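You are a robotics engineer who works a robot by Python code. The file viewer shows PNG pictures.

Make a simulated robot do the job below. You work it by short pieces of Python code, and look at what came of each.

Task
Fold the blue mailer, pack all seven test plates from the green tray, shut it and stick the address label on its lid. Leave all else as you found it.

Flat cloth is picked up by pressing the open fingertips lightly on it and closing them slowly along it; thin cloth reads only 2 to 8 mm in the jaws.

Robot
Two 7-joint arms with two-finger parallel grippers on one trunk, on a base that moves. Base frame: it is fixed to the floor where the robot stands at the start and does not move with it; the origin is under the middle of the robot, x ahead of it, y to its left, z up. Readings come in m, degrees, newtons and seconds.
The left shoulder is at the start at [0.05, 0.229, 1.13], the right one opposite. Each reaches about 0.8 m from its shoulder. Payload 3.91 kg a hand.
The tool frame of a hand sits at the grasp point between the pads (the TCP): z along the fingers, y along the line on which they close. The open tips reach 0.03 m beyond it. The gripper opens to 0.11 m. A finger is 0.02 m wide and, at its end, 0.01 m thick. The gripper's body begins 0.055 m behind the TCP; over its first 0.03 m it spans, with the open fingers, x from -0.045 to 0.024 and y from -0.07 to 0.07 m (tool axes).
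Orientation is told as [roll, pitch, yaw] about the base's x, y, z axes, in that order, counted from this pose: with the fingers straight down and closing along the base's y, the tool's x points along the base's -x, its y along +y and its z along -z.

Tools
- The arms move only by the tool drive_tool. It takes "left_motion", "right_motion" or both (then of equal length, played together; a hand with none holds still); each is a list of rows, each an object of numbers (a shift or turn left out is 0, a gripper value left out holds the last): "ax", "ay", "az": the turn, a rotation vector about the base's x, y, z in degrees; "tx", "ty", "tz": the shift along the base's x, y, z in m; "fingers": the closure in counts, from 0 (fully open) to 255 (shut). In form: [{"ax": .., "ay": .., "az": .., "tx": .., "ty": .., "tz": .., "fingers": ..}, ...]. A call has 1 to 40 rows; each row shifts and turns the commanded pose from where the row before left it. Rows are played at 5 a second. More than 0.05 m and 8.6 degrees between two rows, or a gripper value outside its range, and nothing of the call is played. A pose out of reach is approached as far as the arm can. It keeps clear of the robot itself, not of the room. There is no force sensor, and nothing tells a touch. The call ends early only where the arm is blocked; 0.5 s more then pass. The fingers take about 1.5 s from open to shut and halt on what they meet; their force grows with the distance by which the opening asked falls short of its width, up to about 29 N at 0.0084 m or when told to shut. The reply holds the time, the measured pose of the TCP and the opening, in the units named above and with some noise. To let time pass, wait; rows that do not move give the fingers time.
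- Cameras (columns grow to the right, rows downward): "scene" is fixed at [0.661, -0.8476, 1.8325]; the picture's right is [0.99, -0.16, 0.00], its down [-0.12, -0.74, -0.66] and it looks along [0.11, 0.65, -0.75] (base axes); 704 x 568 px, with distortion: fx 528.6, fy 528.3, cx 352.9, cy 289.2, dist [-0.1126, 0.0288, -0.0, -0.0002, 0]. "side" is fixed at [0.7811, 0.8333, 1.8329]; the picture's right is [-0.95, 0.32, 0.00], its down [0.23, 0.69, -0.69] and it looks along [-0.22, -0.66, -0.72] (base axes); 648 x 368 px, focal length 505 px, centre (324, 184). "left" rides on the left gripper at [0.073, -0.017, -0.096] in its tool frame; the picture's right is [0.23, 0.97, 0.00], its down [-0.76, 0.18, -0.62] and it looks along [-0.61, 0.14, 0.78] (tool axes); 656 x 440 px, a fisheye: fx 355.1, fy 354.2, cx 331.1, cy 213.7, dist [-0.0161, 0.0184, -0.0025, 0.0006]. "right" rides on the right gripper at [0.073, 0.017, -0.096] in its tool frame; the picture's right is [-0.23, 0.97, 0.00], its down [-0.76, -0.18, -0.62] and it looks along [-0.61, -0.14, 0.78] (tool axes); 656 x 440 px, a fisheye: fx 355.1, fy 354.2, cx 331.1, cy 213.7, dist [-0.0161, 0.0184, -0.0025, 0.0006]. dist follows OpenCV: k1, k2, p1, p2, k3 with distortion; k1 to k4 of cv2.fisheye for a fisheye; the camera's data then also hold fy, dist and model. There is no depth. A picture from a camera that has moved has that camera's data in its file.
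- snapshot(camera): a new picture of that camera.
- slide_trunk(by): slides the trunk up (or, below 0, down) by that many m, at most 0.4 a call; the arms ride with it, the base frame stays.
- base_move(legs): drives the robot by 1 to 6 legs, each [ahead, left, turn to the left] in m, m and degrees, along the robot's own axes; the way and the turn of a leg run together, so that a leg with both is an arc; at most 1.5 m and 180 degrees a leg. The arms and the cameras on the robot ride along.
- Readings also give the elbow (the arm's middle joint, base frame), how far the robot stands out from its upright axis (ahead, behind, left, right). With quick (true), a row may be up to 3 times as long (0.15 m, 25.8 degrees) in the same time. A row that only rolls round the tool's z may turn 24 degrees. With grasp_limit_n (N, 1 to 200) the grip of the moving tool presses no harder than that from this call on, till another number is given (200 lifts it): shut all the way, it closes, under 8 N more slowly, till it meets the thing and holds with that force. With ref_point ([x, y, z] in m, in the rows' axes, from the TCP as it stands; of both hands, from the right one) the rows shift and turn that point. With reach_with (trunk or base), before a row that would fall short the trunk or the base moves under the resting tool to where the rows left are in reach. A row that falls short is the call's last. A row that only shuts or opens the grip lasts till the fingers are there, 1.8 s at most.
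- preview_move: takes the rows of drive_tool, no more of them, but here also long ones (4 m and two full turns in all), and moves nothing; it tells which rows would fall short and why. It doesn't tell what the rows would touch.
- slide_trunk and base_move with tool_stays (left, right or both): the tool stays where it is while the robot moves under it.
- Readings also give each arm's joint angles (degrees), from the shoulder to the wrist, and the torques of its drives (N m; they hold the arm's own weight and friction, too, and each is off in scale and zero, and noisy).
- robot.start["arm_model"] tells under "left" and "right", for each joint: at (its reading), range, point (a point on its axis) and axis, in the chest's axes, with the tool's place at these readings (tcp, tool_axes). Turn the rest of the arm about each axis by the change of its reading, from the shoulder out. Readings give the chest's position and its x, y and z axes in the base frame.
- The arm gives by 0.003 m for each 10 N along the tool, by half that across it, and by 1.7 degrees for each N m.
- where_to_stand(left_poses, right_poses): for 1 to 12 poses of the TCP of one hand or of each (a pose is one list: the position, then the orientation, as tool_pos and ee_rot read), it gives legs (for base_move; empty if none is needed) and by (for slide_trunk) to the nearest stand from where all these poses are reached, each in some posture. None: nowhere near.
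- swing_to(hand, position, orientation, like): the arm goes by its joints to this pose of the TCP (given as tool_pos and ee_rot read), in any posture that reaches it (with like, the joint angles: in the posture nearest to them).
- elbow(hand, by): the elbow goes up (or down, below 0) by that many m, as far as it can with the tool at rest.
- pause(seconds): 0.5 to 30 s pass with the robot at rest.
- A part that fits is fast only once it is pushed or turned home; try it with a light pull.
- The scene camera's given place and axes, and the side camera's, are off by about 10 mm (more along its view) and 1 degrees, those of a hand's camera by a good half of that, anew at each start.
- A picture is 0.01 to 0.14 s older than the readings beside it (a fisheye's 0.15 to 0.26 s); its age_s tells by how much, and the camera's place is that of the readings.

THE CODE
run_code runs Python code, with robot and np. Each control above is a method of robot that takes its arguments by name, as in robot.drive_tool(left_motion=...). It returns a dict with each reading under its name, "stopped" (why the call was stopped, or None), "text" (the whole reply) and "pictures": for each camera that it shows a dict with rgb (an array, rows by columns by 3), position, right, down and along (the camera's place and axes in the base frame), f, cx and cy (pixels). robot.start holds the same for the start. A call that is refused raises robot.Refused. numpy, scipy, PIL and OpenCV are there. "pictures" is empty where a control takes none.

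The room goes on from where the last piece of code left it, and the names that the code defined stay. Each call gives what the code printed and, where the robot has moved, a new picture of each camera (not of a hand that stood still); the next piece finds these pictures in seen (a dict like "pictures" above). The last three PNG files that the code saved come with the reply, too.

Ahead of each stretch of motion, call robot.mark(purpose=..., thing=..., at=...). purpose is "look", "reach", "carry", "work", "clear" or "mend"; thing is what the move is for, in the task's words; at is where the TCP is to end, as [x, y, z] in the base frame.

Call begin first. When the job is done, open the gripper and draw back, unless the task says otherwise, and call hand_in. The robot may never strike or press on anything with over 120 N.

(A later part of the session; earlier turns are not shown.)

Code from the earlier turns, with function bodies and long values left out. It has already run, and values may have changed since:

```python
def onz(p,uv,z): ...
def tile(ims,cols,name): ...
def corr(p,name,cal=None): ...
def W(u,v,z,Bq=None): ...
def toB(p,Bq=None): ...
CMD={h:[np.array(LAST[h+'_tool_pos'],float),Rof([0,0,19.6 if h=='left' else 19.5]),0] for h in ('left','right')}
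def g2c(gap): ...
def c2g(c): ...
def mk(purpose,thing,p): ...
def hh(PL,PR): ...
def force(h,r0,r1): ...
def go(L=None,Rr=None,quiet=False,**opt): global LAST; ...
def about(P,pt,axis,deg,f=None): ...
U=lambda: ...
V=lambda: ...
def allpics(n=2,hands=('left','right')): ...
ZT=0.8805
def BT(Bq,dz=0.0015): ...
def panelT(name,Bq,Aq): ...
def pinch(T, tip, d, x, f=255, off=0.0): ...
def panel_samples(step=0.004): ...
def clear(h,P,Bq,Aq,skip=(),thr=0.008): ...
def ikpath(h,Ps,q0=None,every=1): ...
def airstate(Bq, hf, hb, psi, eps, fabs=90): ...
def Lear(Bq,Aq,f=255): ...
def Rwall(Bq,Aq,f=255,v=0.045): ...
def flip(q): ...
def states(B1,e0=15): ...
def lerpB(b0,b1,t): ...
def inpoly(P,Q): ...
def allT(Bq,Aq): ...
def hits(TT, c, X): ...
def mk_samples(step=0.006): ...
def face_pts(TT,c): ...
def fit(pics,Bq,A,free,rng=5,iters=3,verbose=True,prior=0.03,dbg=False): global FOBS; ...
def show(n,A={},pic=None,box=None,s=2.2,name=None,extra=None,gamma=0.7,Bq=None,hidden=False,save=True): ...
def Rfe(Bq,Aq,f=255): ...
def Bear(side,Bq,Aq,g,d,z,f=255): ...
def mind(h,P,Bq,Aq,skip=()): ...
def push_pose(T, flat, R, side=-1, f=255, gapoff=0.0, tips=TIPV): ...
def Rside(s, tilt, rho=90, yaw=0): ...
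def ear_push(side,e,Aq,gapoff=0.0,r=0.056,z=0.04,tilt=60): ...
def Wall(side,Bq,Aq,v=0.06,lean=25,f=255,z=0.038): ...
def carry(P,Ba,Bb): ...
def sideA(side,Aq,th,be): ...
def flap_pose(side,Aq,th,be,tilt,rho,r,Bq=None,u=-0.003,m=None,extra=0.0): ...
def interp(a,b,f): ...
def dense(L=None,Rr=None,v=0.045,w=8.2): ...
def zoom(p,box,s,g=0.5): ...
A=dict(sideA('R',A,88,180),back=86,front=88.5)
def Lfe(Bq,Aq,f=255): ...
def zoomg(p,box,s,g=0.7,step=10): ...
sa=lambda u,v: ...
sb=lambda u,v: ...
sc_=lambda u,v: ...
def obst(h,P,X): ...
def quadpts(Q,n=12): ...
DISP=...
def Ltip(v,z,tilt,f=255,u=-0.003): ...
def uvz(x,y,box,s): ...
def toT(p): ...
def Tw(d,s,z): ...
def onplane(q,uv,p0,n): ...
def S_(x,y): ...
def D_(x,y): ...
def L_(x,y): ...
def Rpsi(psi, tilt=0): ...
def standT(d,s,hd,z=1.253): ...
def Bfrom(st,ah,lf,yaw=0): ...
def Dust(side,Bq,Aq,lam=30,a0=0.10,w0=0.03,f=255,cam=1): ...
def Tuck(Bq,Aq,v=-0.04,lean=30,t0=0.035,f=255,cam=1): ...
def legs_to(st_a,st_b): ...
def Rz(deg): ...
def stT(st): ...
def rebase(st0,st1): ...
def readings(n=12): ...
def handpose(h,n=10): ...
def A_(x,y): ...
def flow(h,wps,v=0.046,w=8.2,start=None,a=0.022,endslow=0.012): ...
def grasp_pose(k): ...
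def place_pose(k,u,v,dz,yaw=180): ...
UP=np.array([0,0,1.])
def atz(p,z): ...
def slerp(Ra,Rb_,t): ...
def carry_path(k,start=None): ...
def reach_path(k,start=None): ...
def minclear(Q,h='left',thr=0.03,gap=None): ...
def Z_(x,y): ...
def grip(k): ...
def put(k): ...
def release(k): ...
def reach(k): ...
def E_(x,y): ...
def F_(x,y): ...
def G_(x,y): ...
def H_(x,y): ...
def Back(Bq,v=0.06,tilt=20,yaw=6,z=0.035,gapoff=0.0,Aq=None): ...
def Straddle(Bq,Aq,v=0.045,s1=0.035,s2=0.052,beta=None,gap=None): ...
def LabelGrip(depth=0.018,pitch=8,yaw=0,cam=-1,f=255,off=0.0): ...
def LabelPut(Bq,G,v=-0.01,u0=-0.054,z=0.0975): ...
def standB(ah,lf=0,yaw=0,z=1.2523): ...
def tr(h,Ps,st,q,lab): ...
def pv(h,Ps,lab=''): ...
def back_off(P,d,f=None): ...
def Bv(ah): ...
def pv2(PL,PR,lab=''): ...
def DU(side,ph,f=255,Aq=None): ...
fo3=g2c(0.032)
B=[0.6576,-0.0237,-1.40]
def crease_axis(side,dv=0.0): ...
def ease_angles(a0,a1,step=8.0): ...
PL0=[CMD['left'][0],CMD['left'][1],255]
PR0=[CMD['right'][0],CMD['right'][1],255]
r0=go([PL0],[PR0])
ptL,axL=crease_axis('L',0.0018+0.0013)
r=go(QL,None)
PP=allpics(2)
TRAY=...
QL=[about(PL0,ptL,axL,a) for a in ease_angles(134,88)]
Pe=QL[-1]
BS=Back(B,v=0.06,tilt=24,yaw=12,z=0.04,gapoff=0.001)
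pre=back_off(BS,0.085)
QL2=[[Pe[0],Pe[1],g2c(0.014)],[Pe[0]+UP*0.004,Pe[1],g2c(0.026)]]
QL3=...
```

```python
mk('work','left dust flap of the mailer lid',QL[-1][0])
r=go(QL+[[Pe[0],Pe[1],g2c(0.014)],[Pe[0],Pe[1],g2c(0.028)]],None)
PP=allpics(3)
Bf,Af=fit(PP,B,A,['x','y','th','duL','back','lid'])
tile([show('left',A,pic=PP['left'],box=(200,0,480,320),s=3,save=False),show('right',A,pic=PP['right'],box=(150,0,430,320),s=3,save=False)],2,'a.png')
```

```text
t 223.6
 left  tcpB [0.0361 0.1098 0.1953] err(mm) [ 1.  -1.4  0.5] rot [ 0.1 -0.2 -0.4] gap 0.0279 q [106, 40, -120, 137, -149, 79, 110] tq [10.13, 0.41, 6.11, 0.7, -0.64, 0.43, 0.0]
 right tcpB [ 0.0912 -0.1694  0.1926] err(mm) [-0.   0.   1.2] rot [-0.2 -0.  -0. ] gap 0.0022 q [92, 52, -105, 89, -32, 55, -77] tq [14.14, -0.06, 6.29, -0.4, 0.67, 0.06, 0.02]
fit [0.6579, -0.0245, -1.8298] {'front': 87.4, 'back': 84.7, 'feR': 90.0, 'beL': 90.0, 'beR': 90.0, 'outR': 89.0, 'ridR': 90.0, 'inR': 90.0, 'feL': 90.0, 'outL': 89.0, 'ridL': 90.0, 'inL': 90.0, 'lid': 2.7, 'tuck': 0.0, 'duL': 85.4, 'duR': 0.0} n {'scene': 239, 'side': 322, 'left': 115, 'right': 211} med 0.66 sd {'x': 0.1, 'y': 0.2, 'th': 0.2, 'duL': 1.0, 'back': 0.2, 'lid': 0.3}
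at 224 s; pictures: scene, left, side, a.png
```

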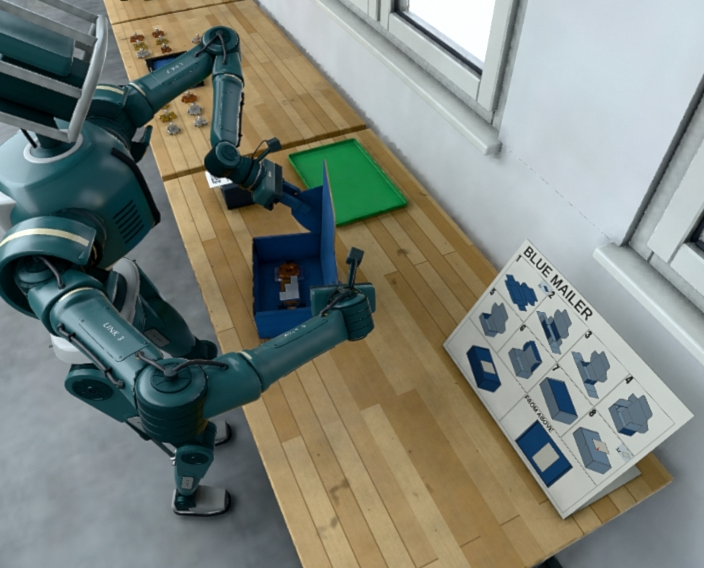

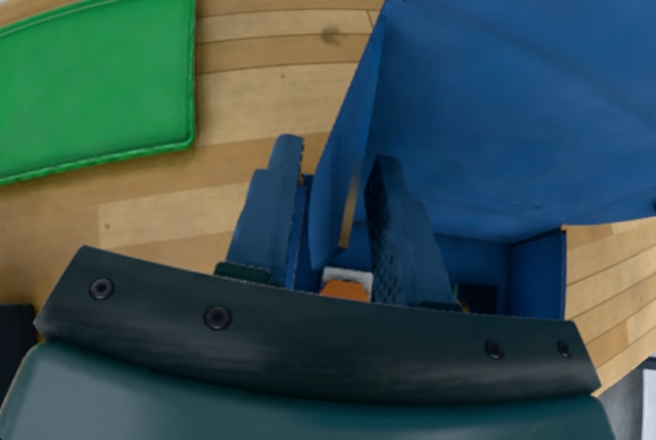

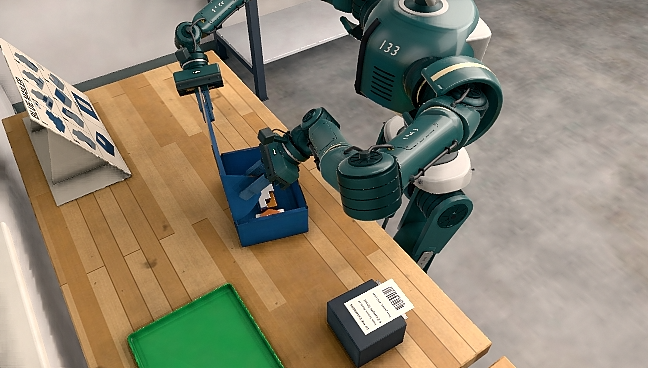

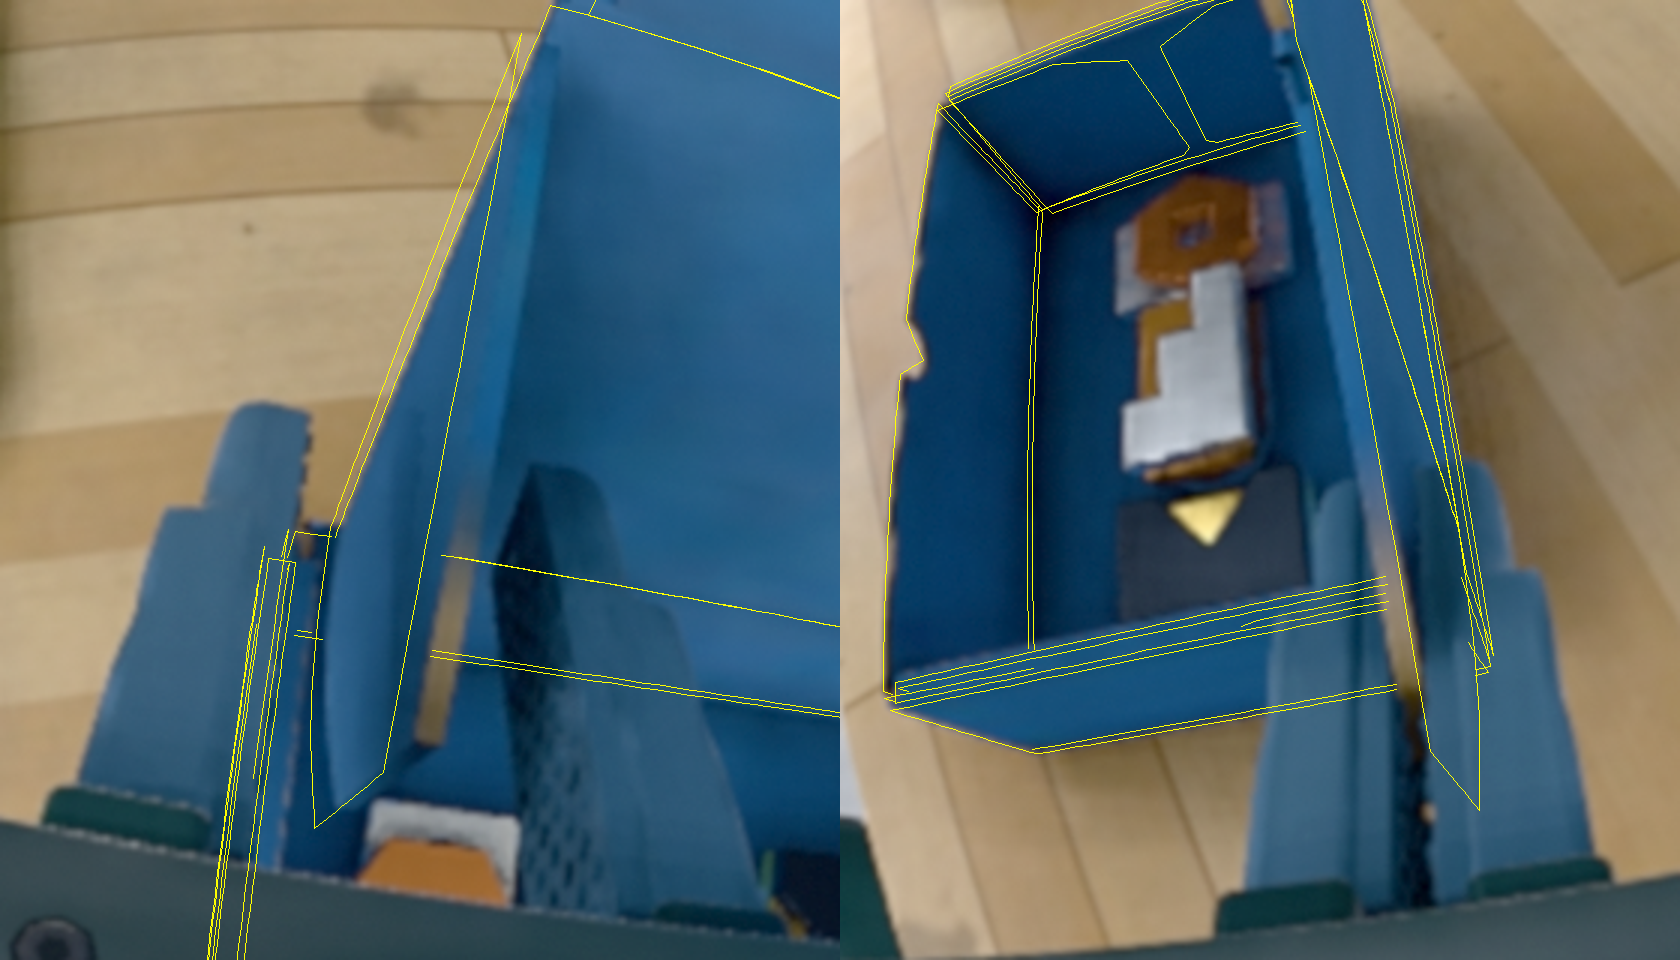

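```python
PP=allpics(8); Lc=PP['left']; qlc=corr(Lc,'left'); qrc=corr(PP['right'],'right')
print(toB(qlc['position']).round(4),toB(qrc['position']).round(4))
zoomg(Lc,(255,140,375,305),6,0.5).save('a.png')
zoomg(PP['right'],(170,0,320,70),8,0.45).save('b.png')
zoomg(PP['right'],(155,185,305,260),8,0.45).save('c.png')
```

```text
[0.0072 0.1281 0.3074] [ 0.1123 -0.2029  0.3127]
at 224 s; pictures: a.png, b.png, c.png
```

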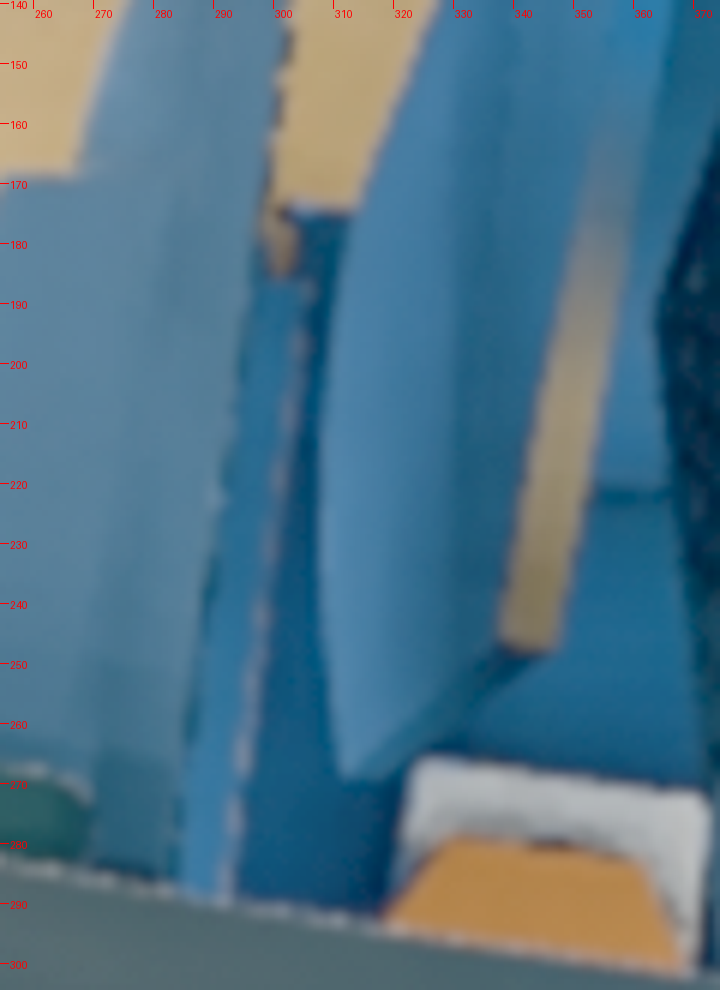

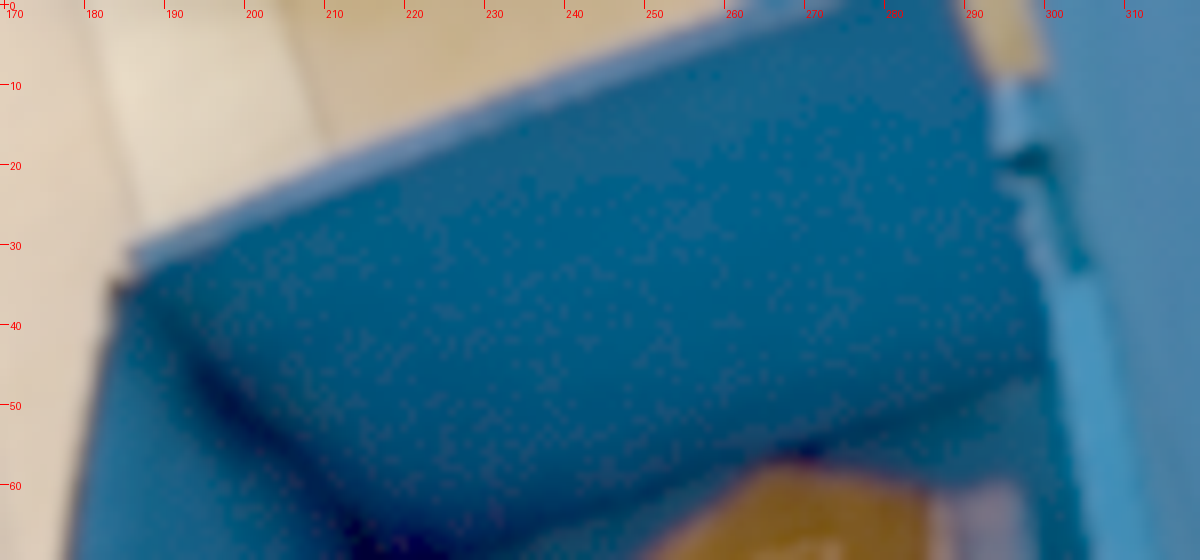

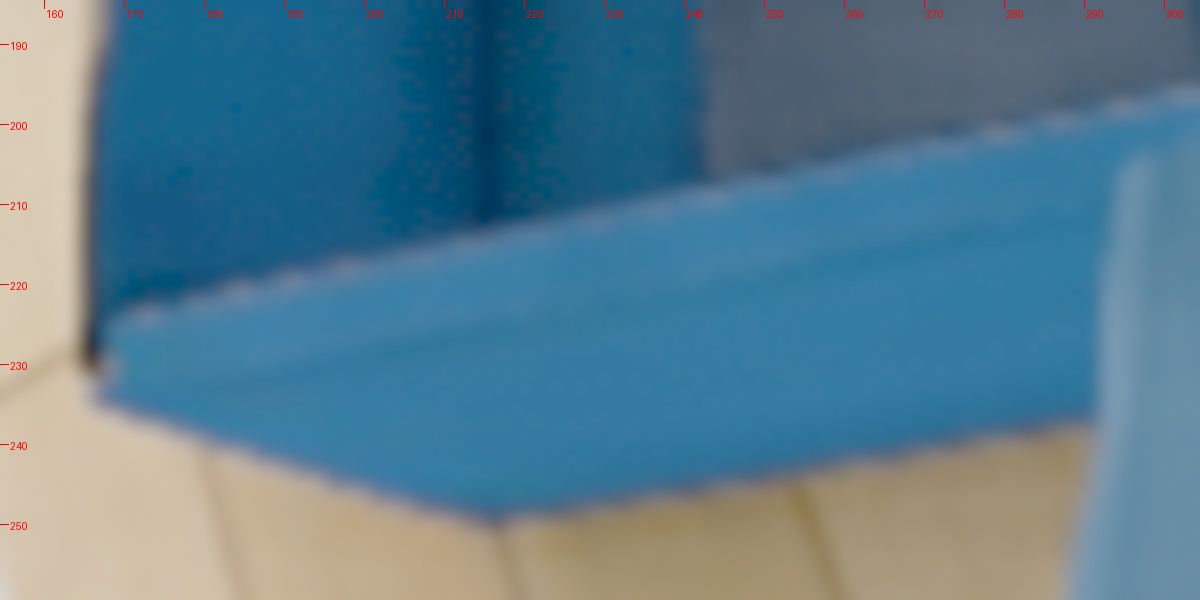

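```python
def Pz_(x,y,x0,y0,s): return np.array([x0+x/s-0.5,y0+y/s-0.5])
for nm,xy,z in [('white back',(310,290),0.083),('white mid',(268,580),0.083),('white front',(228,890),0.083),('backwall end',(285,208),0.083),('flap at hinge',(357,212),0.085),('flap a=.068 outer',(343,778),0.0825+0.072),('flap a=.1225 outer',(500,648),0.0825+0.127),('flap a=.1225 inner',(562,655),0.0825+0.127)]:
    print(nm,toB(onz(qlc,Pz_(*xy,255,140,6),ZT+z)).round(4))
for nm,xy in [('L inner0',(150,272)),('L inner1',(800,18)),('L outer0',(140,243)),('L outer1',(720,0))]:
    print(nm,toB(onz(qrc,Pz_(*xy,170,0,8),ZT+0.083)).round(4))
for nm,xy in [('R inner0',(140,312)),('R inner1',(1180,92)),('R outer0',(150,392)),('R outer1',(1060,220)),('R bottom',(495,527))]:
    print(nm,toB(onz(qrc,Pz_(*xy,155,185,8),ZT+(0.083 if 'bott' not in nm else 0.0))).round(4))
for uv in [(565.5,228),(566,310)]: print('R outer from left cam',toB(onz(qlc,np.array(uv),ZT+0.083)).round(4))
```

```text
white back [[0.076  0.1105 0.083 ]]
white mid [[0.0432 0.1109 0.083 ]]
white front [[0.0098 0.111  0.083 ]]
backwall end [[0.085  0.1146 0.083 ]]
flap at hinge [[0.0852 0.1067 0.085 ]]
flap a=.068 outer [[0.0181 0.1092 0.1545]]
flap a=.1225 outer [[0.0212 0.1093 0.2095]]
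flap a=.1225 inner [[0.0213 0.1063 0.2095]]
L inner0 [[-0.0714  0.1108  0.083 ]]
L inner1 [[0.0291 0.1115 0.083 ]]
L outer0 [[-0.0743  0.1187  0.083 ]]
L outer1 [[0.0176 0.1219 0.083 ]]
R inner0 [[-0.0714 -0.1134  0.083 ]]
R inner1 [[ 0.0454 -0.1143  0.083 ]]
R outer0 [[-0.07   -0.1224  0.083 ]]
R outer1 [[ 0.0329 -0.124   0.083 ]]
R bottom [[-0.0779 -0.1213  0.    ]]
R outer from left cam [[ 0.0807 -0.1227  0.083 ]]
R outer from left cam [[ 0.0069 -0.1248  0.083 ]]
at 224 s; pictures: none, as the robot has not moved
```

```python
B=[0.6577,-0.0253,-1.55]; A.update(back=86,lid=0.5,front=88,duL=88,outL=90,outR=90)
BS=Back(B,v=0.06,tilt=24,yaw=12,z=0.04,gapoff=0.001)
pre=back_off(BS,0.085); pre[0]=pre[0]+U()*0.012+UP*0.01
QL3=flow('left',[(Pe[0]+UP*0.078,Pe[1],g2c(0.028),0.018),(W(0.05,0.235,0.235),slerp(Pe[1],BS[1],0.62),g2c(0.01),0.05),(pre[0],BS[1],255,0.035),(BS[0],BS[1],255)])
print(minclear(QL3,thr=0.012))
t=pv2(QL3,[CMD['right']])
assert t.startswith('every')
mk('reach','back wall of the blue mailer',BS[0])
r=go(*dense(QL3,None))
PP=allpics(3)
tile([show('left',A,pic=PP['left'],s=1.3,save=False),show('scene',A,pic=PP['scene'],box=(230,150,400,350),s=2.9,save=False)],2,'a.png')
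```

```text
{'duL': (10, 'f+'), 'back': (1, 'f+'), 'lid': (12, 'c+'), 'beL': (7, 'c+')}
 18 every row is in reach
t 227.6
 left  tcpB [0.1026 0.087  0.0475] err(mm) [ 1.3 -0.2 -0.1] rot [-0.   0.3 -0.3] gap 0.0 q [70, 34, -103, 61, -18, 64, -111] tq [14.35, 2.53, 6.41, 1.39, 0.72, 0.4, 0.05]
 right tcpB [ 0.0915 -0.1676  0.1926] err(mm) [-0.   0.   1.2] rot [-0.1  0.1  0.1] gap 0.0022 q [93, 52, -105, 89, -32, 55, -77] tq [14.02, -0.12, 6.47, -0.41, 0.72, 0.03, -0.04]
at 228 s; pictures: scene, left, side, a.png
```

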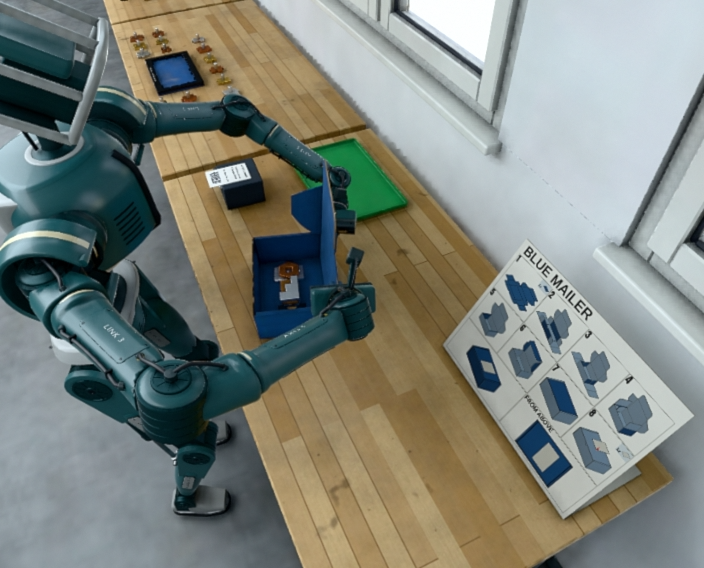

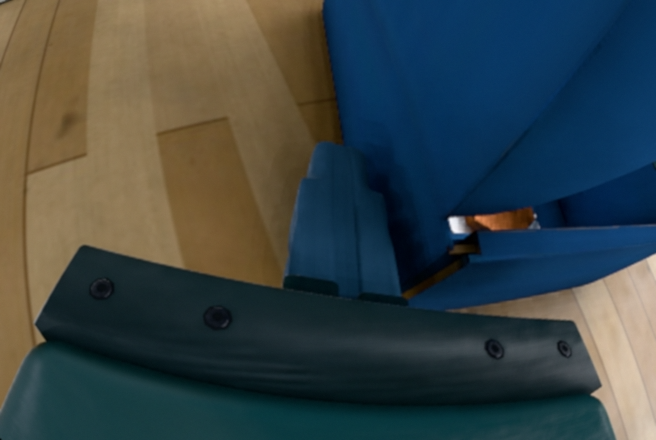

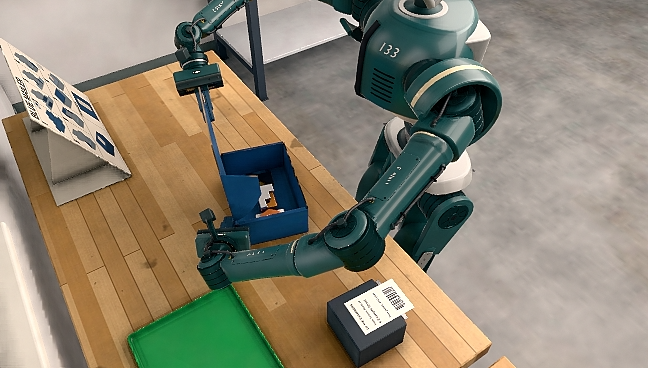

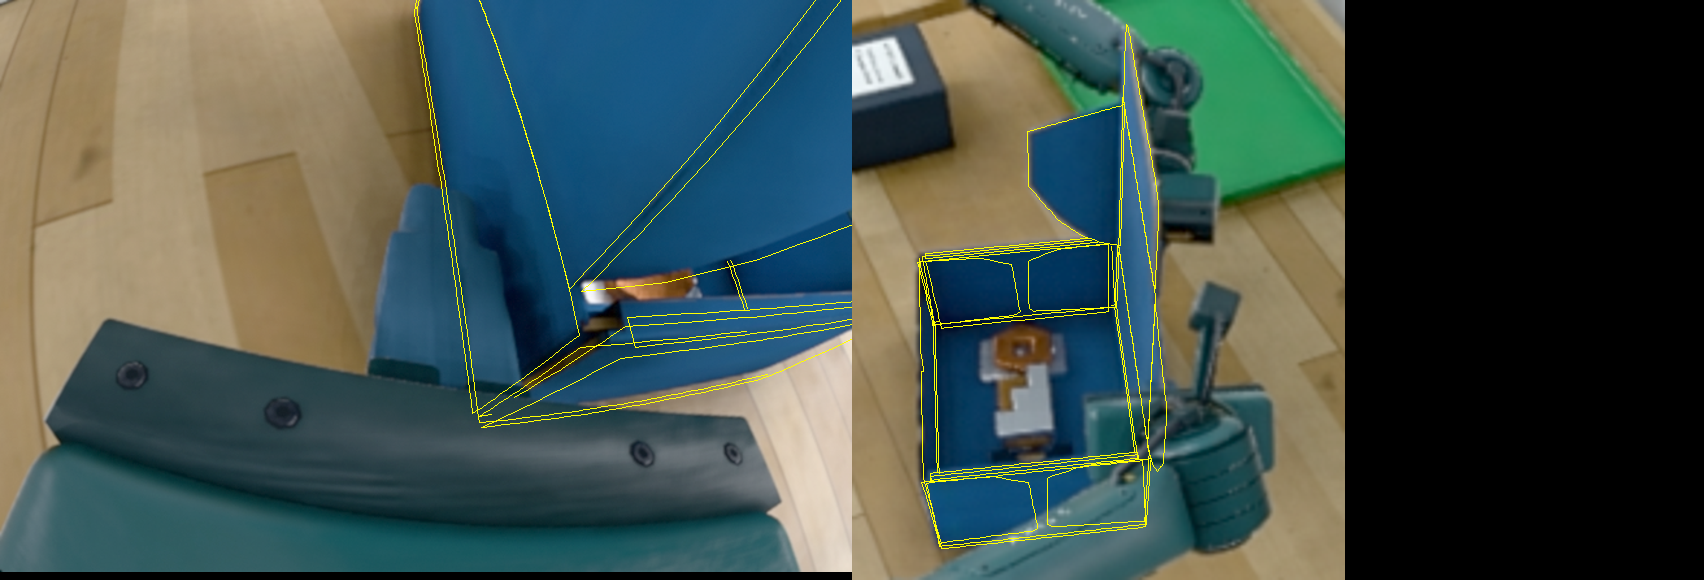

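```python
Asave=dict(A); A.update(back=86.5,lid=0); ptR,axR=crease_axis('R',0.0007); A.update(Asave)
QR=[about(PR0,ptR,axR,a) for a in list(ease_angles(0,134))]
QRb=[about(PR0,ptR,axR,a) for a in list(ease_angles(134,88))]
print(toB(QR[-1][0]).round(3),clear('right',QR[-1],B,dict(A,duR=134),skip=('duR',),thr=0.02),hh(CMD['left'],QR[-1]))
t=pv2([CMD['left']],QR+QRb)
assert t.startswith('every')
mk('work','right dust flap of the mailer lid',QRb[-1][0])
r=go(None,QR)
PP=allpics(2); A['duR']=134
Bf,Af=fit(PP,B,A,['x','y','th','back','lid'])
```

```text
[ 0.048 -0.066  0.194] ['lid/f-:14', 'lid/body:18', 'tuck/body:16'] ('body', 0.117)
 25 every row is in reach
t 232.0
 left  tcpB [0.1029 0.0871 0.0487] err(mm) [ 1.6 -0.1  1.1] rot [ 0.   0.2 -0.1] gap 0.0 q [70, 34, -102, 61, -18, 64, -111] tq [13.88, 2.17, 6.32, 0.89, 0.78, 0.52, -0.03]
 right tcpB [ 0.0498 -0.0657  0.1942] err(mm) [ 1.7 -0.1  0.2] rot [-0.  -0.6 -0. ] gap 0.0022 q [100, 2, -110, 102, -116, 112, 139] tq [12.26, -0.45, 5.24, -0.42, -0.58, -0.64, 0.08]
fit [0.6569, -0.0209, -2.449] {'front': 88.0, 'back': 83.2, 'feR': 90.0, 'beL': 90.0, 'beR': 90.0, 'outR': 90.0, 'ridR': 90.0, 'inR': 90.0, 'feL': 90.0, 'outL': 90.0, 'ridL': 90.0, 'inL': 90.0, 'lid': 4.7, 'tuck': 0.0, 'duL': 88.0, 'duR': 134.0} n {'scene': 286, 'side': 304, 'left': 85, 'right': 75} med 0.47 sd {'x': 0.1, 'y': 0.1, 'th': 0.2, 'back': 0.2, 'lid': 0.3}
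at 232 s; pictures: scene, right, side
```

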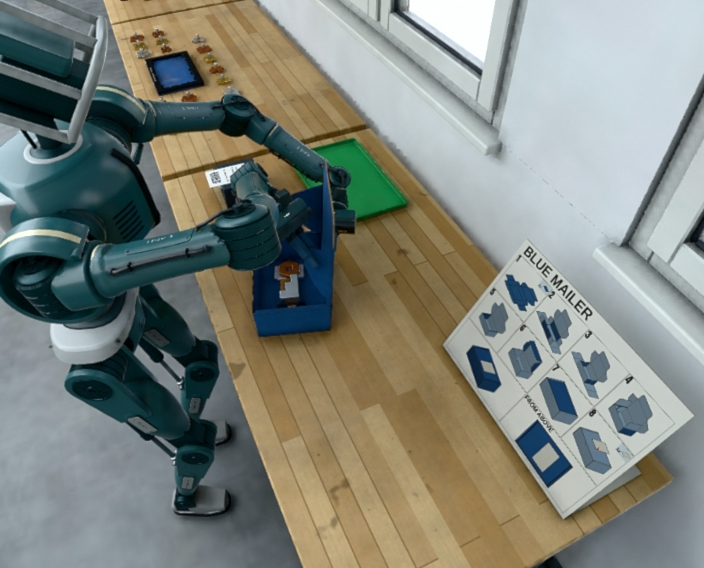

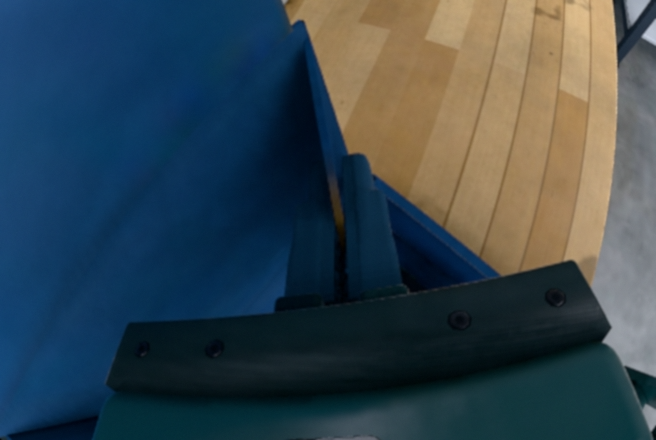

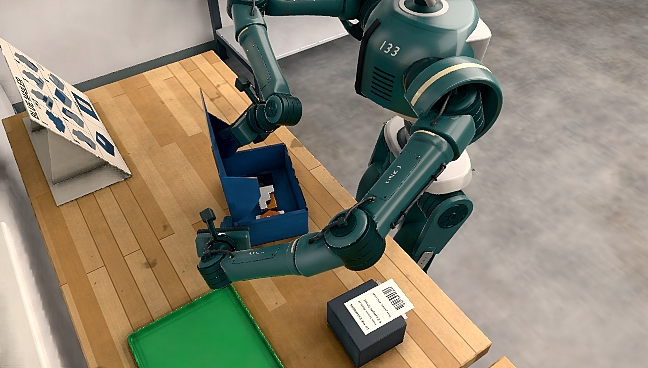

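```python
QRb=[about(PR0,ptR,axR,a) for a in [136,136]+list(ease_angles(136,89.5))]
PeR=QRb[-1]
t=pv2([CMD['left']],QRb); assert t.startswith('every')
r=go(None,QRb+[[PeR[0],PeR[1],g2c(0.014)],[PeR[0],PeR[1],g2c(0.028)]])
PP=allpics(4); A['duR']=88
Bf,Af=fit(PP,B,A,['x','y','th','back','lid','duR'])
tile([show('left',Af,Bq=Bf,pic=PP['left'],s=1.3,save=False),show('right',Af,Bq=Bf,pic=PP['right'],s=1.3,save=False)],2,'a.png')
zoomg(PP['right'],(290,140,420,305),6,0.5).save('b.png')
```

```text
9 every row is in reach
t 234.7
 left  tcpB [0.103  0.0872 0.0485] err(mm) [ 1.7 -0.   0.9] rot [ 0.   0.2 -0.1] gap 0.0 q [70, 34, -102, 60, -18, 64, -112] tq [14.38, 2.84, 6.3, 1.1, 0.77, 0.47, -0.01]
 right tcpB [ 0.0312 -0.1075  0.1955] err(mm) [-0.   0.5  0.5] rot [ 0.2 -0.2 -0.1] gap 0.0282 q [110, 27, -122, 134, -143, 81, 119] tq [11.49, -0.06, 4.48, -0.86, -0.7, 0.46, 0.0]
fit [0.6569, -0.0209, -2.4909] {'front': 88.0, 'back': 83.9, 'feR': 90.0, 'beL': 90.0, 'beR': 90.0, 'outR': 90.0, 'ridR': 90.0, 'inR': 90.0, 'feL': 90.0, 'outL': 90.0, 'ridL': 90.0, 'inL': 90.0, 'lid': 4.1, 'tuck': 0.0, 'duL': 88.0, 'duR': 86.2} n {'scene': 331, 'side': 357, 'left': 85, 'right': 190} med 0.54 sd {'x': 0.1, 'y': 0.1, 'th': 0.2, 'back': 0.2, 'lid': 0.3, 'duR': 0.9}
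at 235 s; pictures: scene, right, side, a.png, b.png
```

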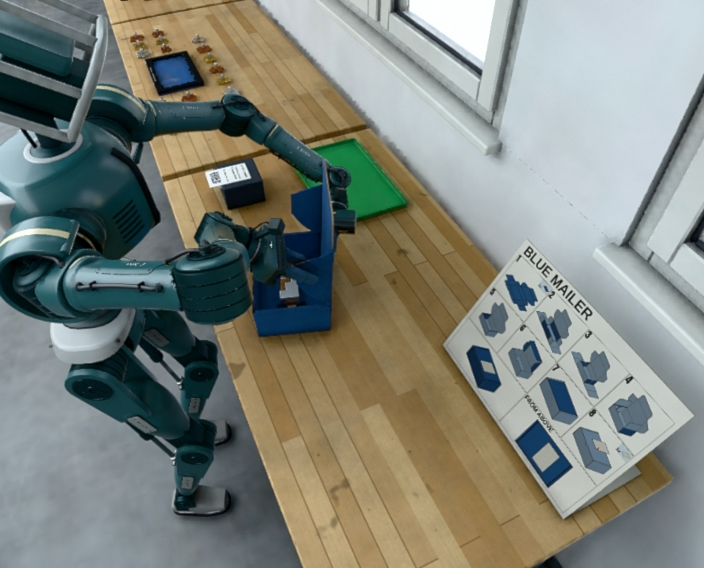

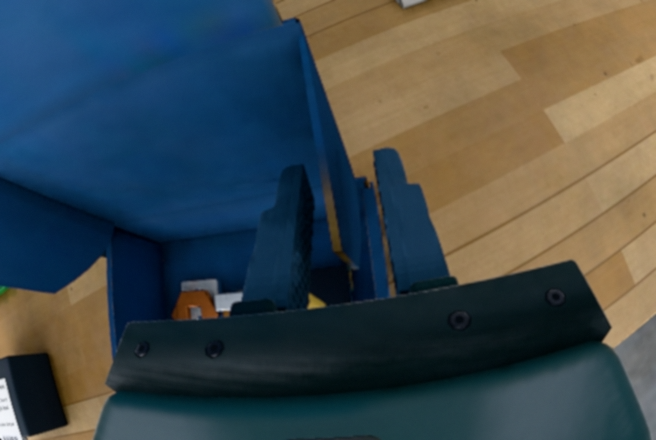

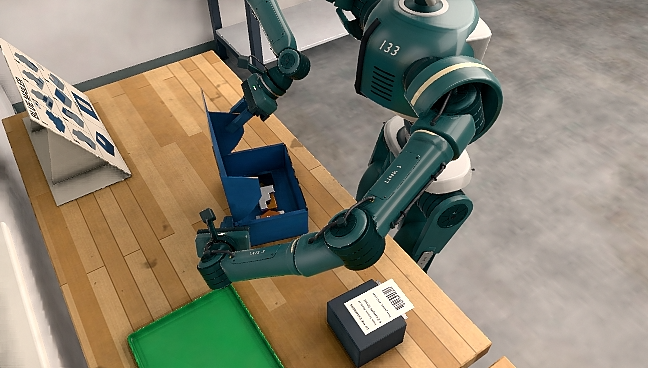

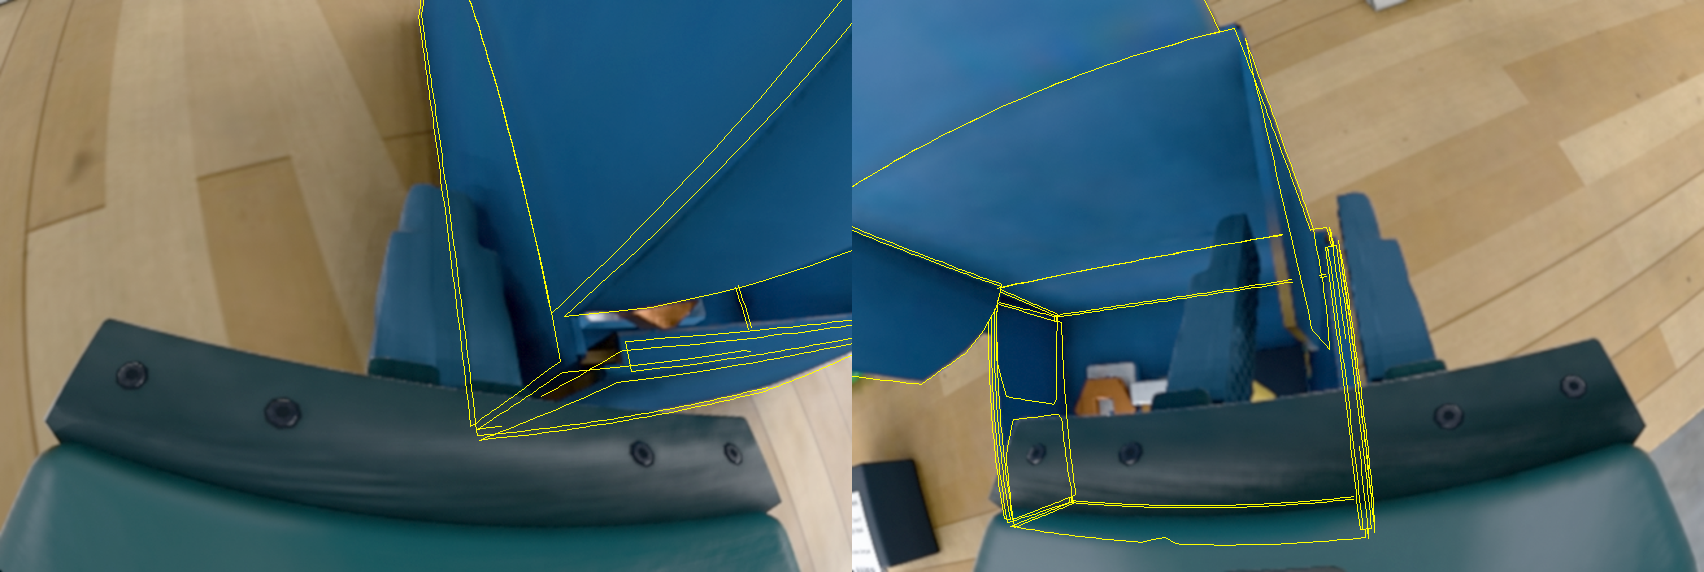

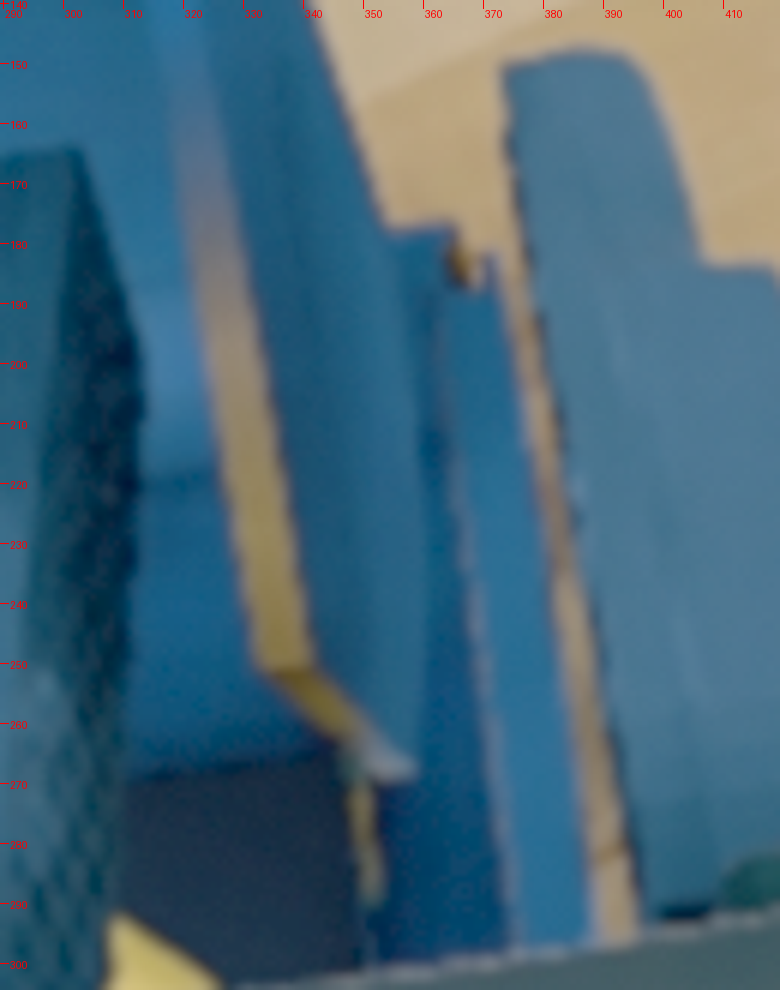

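```python
B=[0.6572,-0.0215,-2.4]
qrc=corr(PP['right'],'right')
for nm,xy,z in [('white back',(440,330),0.083),('white mid',(478,620),0.083),('white front',(515,930),0.083),('outer back',(497,260),0.083),('outer front',(592,930),0.083),('backwall end',(455,222),0.083),('flap at hinge',(388,232),0.085),('flap a=.068 outer',(416,775),0.0825+0.072),('flap a=.1225 outer',(318,668),0.0825+0.127),('flap a=.1225 inner',(255,668),0.0825+0.127)]:
    print(nm,toB(onz(qrc,Pz_(*xy,290,140,6),ZT+z)).round(4))
for nm,uv,z in [('L outer',(107,262),0.083),('L outer',(109,345),0.083),('L inner',(113,262),0.083)]: print(nm,toB(onz(qrc,np.array(uv,float),ZT+z)).round(4))
# lid top edge height/position from fixed cameras and right cam
tile([zoomg(PP['scene'],(295,150,355,260),8,0.6),zoomg(PP['side'],(190,80,260,190),8,0.6),show('scene',Af,Bq=Bf,pic=PP['scene'],box=(295,150,355,260),s=8,save=False)],3,'a.png')
```

```text
white back [[ 0.0718 -0.1132  0.083 ]]
white mid [[ 0.0378 -0.1129  0.083 ]]
white front [[ 0.0029 -0.1125  0.083 ]]
outer back [[ 0.0791 -0.1209  0.083 ]]
outer front [[ 0.0017 -0.1209  0.083 ]]
backwall end [[ 0.0845 -0.1168  0.083 ]]
flap at hinge [[ 0.0839 -0.109   0.085 ]]
flap a=.068 outer [[ 0.0165 -0.1102  0.1545]]
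flap a=.1225 outer [[ 0.0189 -0.1108  0.2095]]
flap a=.1225 inner [[ 0.0193 -0.1075  0.2095]]
L outer [[0.0491 0.1181 0.083 ]]
L outer [[-0.0259  0.1219  0.083 ]]
L inner [[0.0484 0.1099 0.083 ]]
at 235 s; pictures: a.png
```

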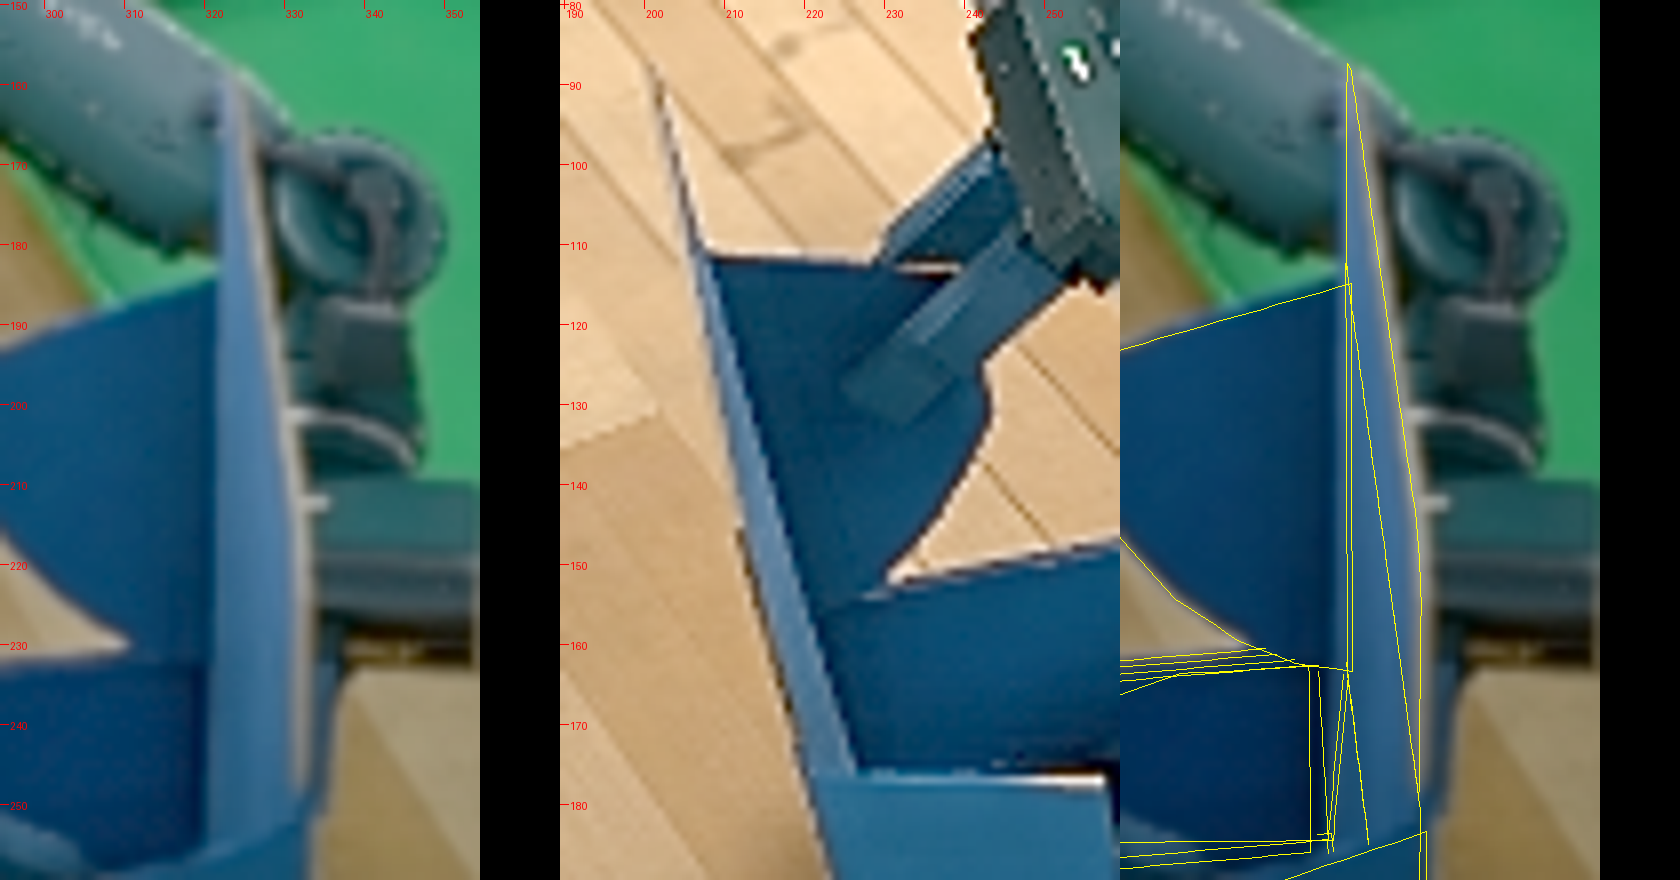

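```python
A.update(back=86.3,lid=0.8,duL=88,duR=88,tuck=0)
def TK(th,f=255,Aq=None): return Tuck(B,dict(Aq or A,tuck=th),v=-0.058,lean=50,t0=0.050,f=f)
T0=TK(0,fo3)
QA=flow('right',[(PeR[0]+UP*0.085,PeR[1],None,0.02),(W(0.055,-0.175,0.345),slerp(PeR[1],T0[1],0.75),fo3,0.04),(back_off(T0,0.07)[0],T0[1],fo3,0.025),(T0[0],T0[1],fo3)])
for p in QA: print(toB(p[0]).round(3),clear('right',p,B,A,thr=0.012))
QF=[TK(a) for a in ease_angles(0,95)]; QB=[TK(a) for a in ease_angles(95,62)]
for th in (70,85,95): print(th,clear('right',TK(th),B,dict(A,tuck=th),skip=('tuck',),thr=0.02),hh(CMD['left'],TK(th)))
A62=dict(A,tuck=62)
S0_=Straddle(B,A62,v=0.055,s1=0.032,beta=-3,gap=0.108)[0]; S0_[0]=S0_[0]+U()*0.003
Pq=TK(62,g2c(0.02))
QS=flow('right',[(Pq[0]+UP*0.003+V()*0.01,slerp(Pq[1],S0_[1],0.12),g2c(0.05),0.01),(S0_[0]+UP*0.062+U()*0.006,slerp(Pq[1],S0_[1],0.95),g2c(0.108),0.03),(S0_[0],S0_[1],g2c(0.108))],start=Pq)
for p in QS: print(toB(p[0]).round(3),round(c2g(p[2]),3),clear('right',p,B,A62,thr=0.012),hh(CMD['left'],p))
pv2([CMD['left']],QA[1::2]+QF[1::2]+[QF[-1]]+QB[1::2]+QS[1::2])
print(ikpath('right',QA+QF+QB+QS)[::4])
```

```text
[ 0.034 -0.111  0.217] ['duR/f-:11']
[ 0.034 -0.111  0.259] []
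[ 0.036 -0.118  0.285] []
[ 0.038 -0.126  0.295] []
[ 0.041 -0.133  0.303] []
[ 0.044 -0.141  0.31 ] []
[ 0.046 -0.149  0.318] []
[ 0.049 -0.156  0.326] []
[ 0.053 -0.161  0.333] []
[ 0.059 -0.163  0.339] []
[ 0.067 -0.162  0.344] []
[ 0.08  -0.152  0.347] []
[ 0.094 -0.132  0.343] []
[ 0.097 -0.106  0.325] []
[ 0.096 -0.09   0.311] []
[ 0.096 -0.081  0.304] []
70 [] ('f-', 0.203)
85 [] ('f-', 0.199)
95 ['duR/f-:12', 'duR/c-:14'] ('f-', 0.196)
[ 0.033 -0.077  0.271] 0.031 [] ('f-', 0.201)
[ 0.034 -0.068  0.274] 0.049 [] ('f-', 0.196)
[ 0.035 -0.053  0.277] 0.058 [] ('f-', 0.187)
[ 0.037 -0.038  0.279] 0.065 [] ('f+', 0.176)
[ 0.039 -0.023  0.282] 0.072 [] ('f+', 0.164)
[ 0.041 -0.009  0.285] 0.079 [] ('f+', 0.152)
[0.043 0.006 0.288] 0.086 [] ('f+', 0.141)
[0.045 0.021 0.291] 0.092 [] ('f+', 0.13)
[0.046 0.036 0.293] 0.099 [] ('f+', 0.119)
[0.047 0.049 0.287] 0.105 [] ('f+', 0.104)
[0.046 0.055 0.266] 0.108 ['lid/f+:5', 'tuck/f+:5'] ('f+', 0.082)
[0.044 0.055 0.246] 0.108 ['lid/f+:3', 'lid/w+:5', 'tuck/f+:3', 'tuck/w+:5'] ('f+', 0.069)
[0.043 0.055 0.235] 0.108 ['lid/f+:3', 'lid/w+:3', 'tuck/f+:3', 'tuck/w+:3'] ('f+', 0.064)
 24 every row is in reach
[([105, 31, -111, 134, -141, 86, 110], np.float64(0.0)), ([101, 53, -88, 135, -123, 68, 67], np.float64(0.0)), ([90, 63, -73, 120, -82, 55, 4], np.float64(0.0)), ([89, 46, -71, 91, -55, 72, -42], np.float64(0.0)), ([86, 42, -74, 95, -61, 63, -42], np.float64(0.0)), ([80, 53, -73, 120, -92, 44, -38], np.float64(0.0)), ([41, 51, -48, 134, -136, 39, -46], np.float64(0.0)), ([4, 26, -21, 131, -128, 32, -110], np.float64(0.0)), ([18, 26, -20, 135, -132, 58, -76], np.float64(0.0)), ([47, 39, -42, 132, -127, 65, -42], np.float64(0.0)), ([98, 27, -83, 112, -100, 72, -14], np.float64(0.0)), ([111, 3, -97, 78, -69, 85, -18], np.float64(0.0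))]
at 235 s; pictures: scene, side
```

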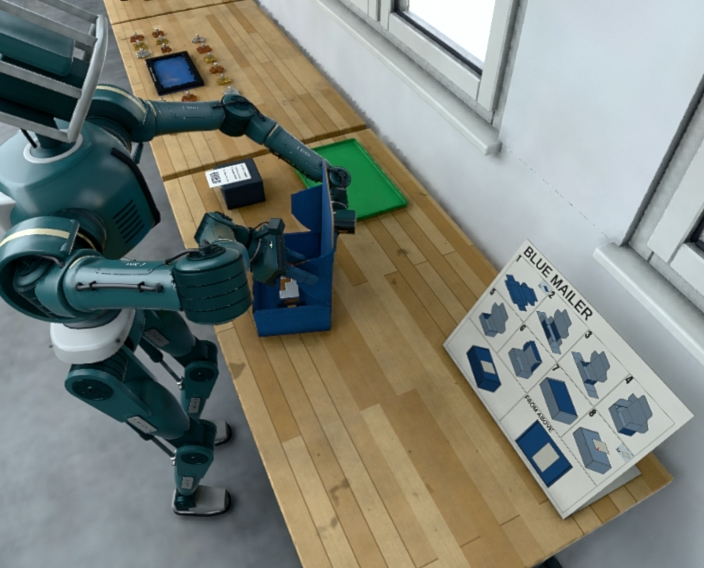

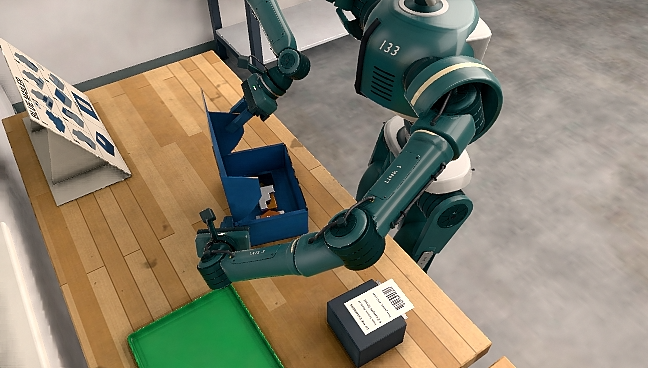

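```python
mk('reach','tuck flap of the mailer lid',T0[0])
r=go(*dense(None,QA))
PP=allpics(3)
Bf,Af=fit(PP,B,A,['x','y','th','back','lid','tuck'])
tile([show('right',A,pic=PP['right'],s=1.3,save=False),show('side',A,pic=PP['side'],box=(150,20,330,260),s=2.4,save=False)],2,'a.png')
```

```text
t 238.3
 left  tcpB [0.1024 0.085  0.0484] err(mm) [1.8 0.  0.8] rot [ 0.   0.2 -0.1] gap 0.0 q [70, 34, -102, 61, -18, 64, -111] tq [14.31, 2.54, 6.32, 1.04, 0.78, 0.5, -0.01]
 right tcpB [ 0.0953 -0.0809  0.3029] err(mm) [-0.7  0.1 -0.9] rot [-0.2  0.3  0.3] gap 0.0311 q [104, 41, -100, 91, -40, 56, -52] tq [14.55, -1.28, 6.61, -1.31, 0.44, -0.44, 0.02]
fit [0.6574, -0.0195, -2.048] {'front': 88.0, 'back': 85.8, 'feR': 90.0, 'beL': 90.0, 'beR': 90.0, 'outR': 90.0, 'ridR': 90.0, 'inR': 90.0, 'feL': 90.0, 'outL': 90.0, 'ridL': 90.0, 'inL': 90.0, 'lid': 0.3, 'tuck': 4.2, 'duL': 88.0, 'duR': 88.0} n {'scene': 292, 'side': 382, 'left': 84, 'right': 330} med 0.52 sd {'x': 0.1, 'y': 0.1, 'th': 0.2, 'back': 0.1, 'lid': 0.2, 'tuck': 0.4}
at 238 s; pictures: scene, right, side, a.png
```

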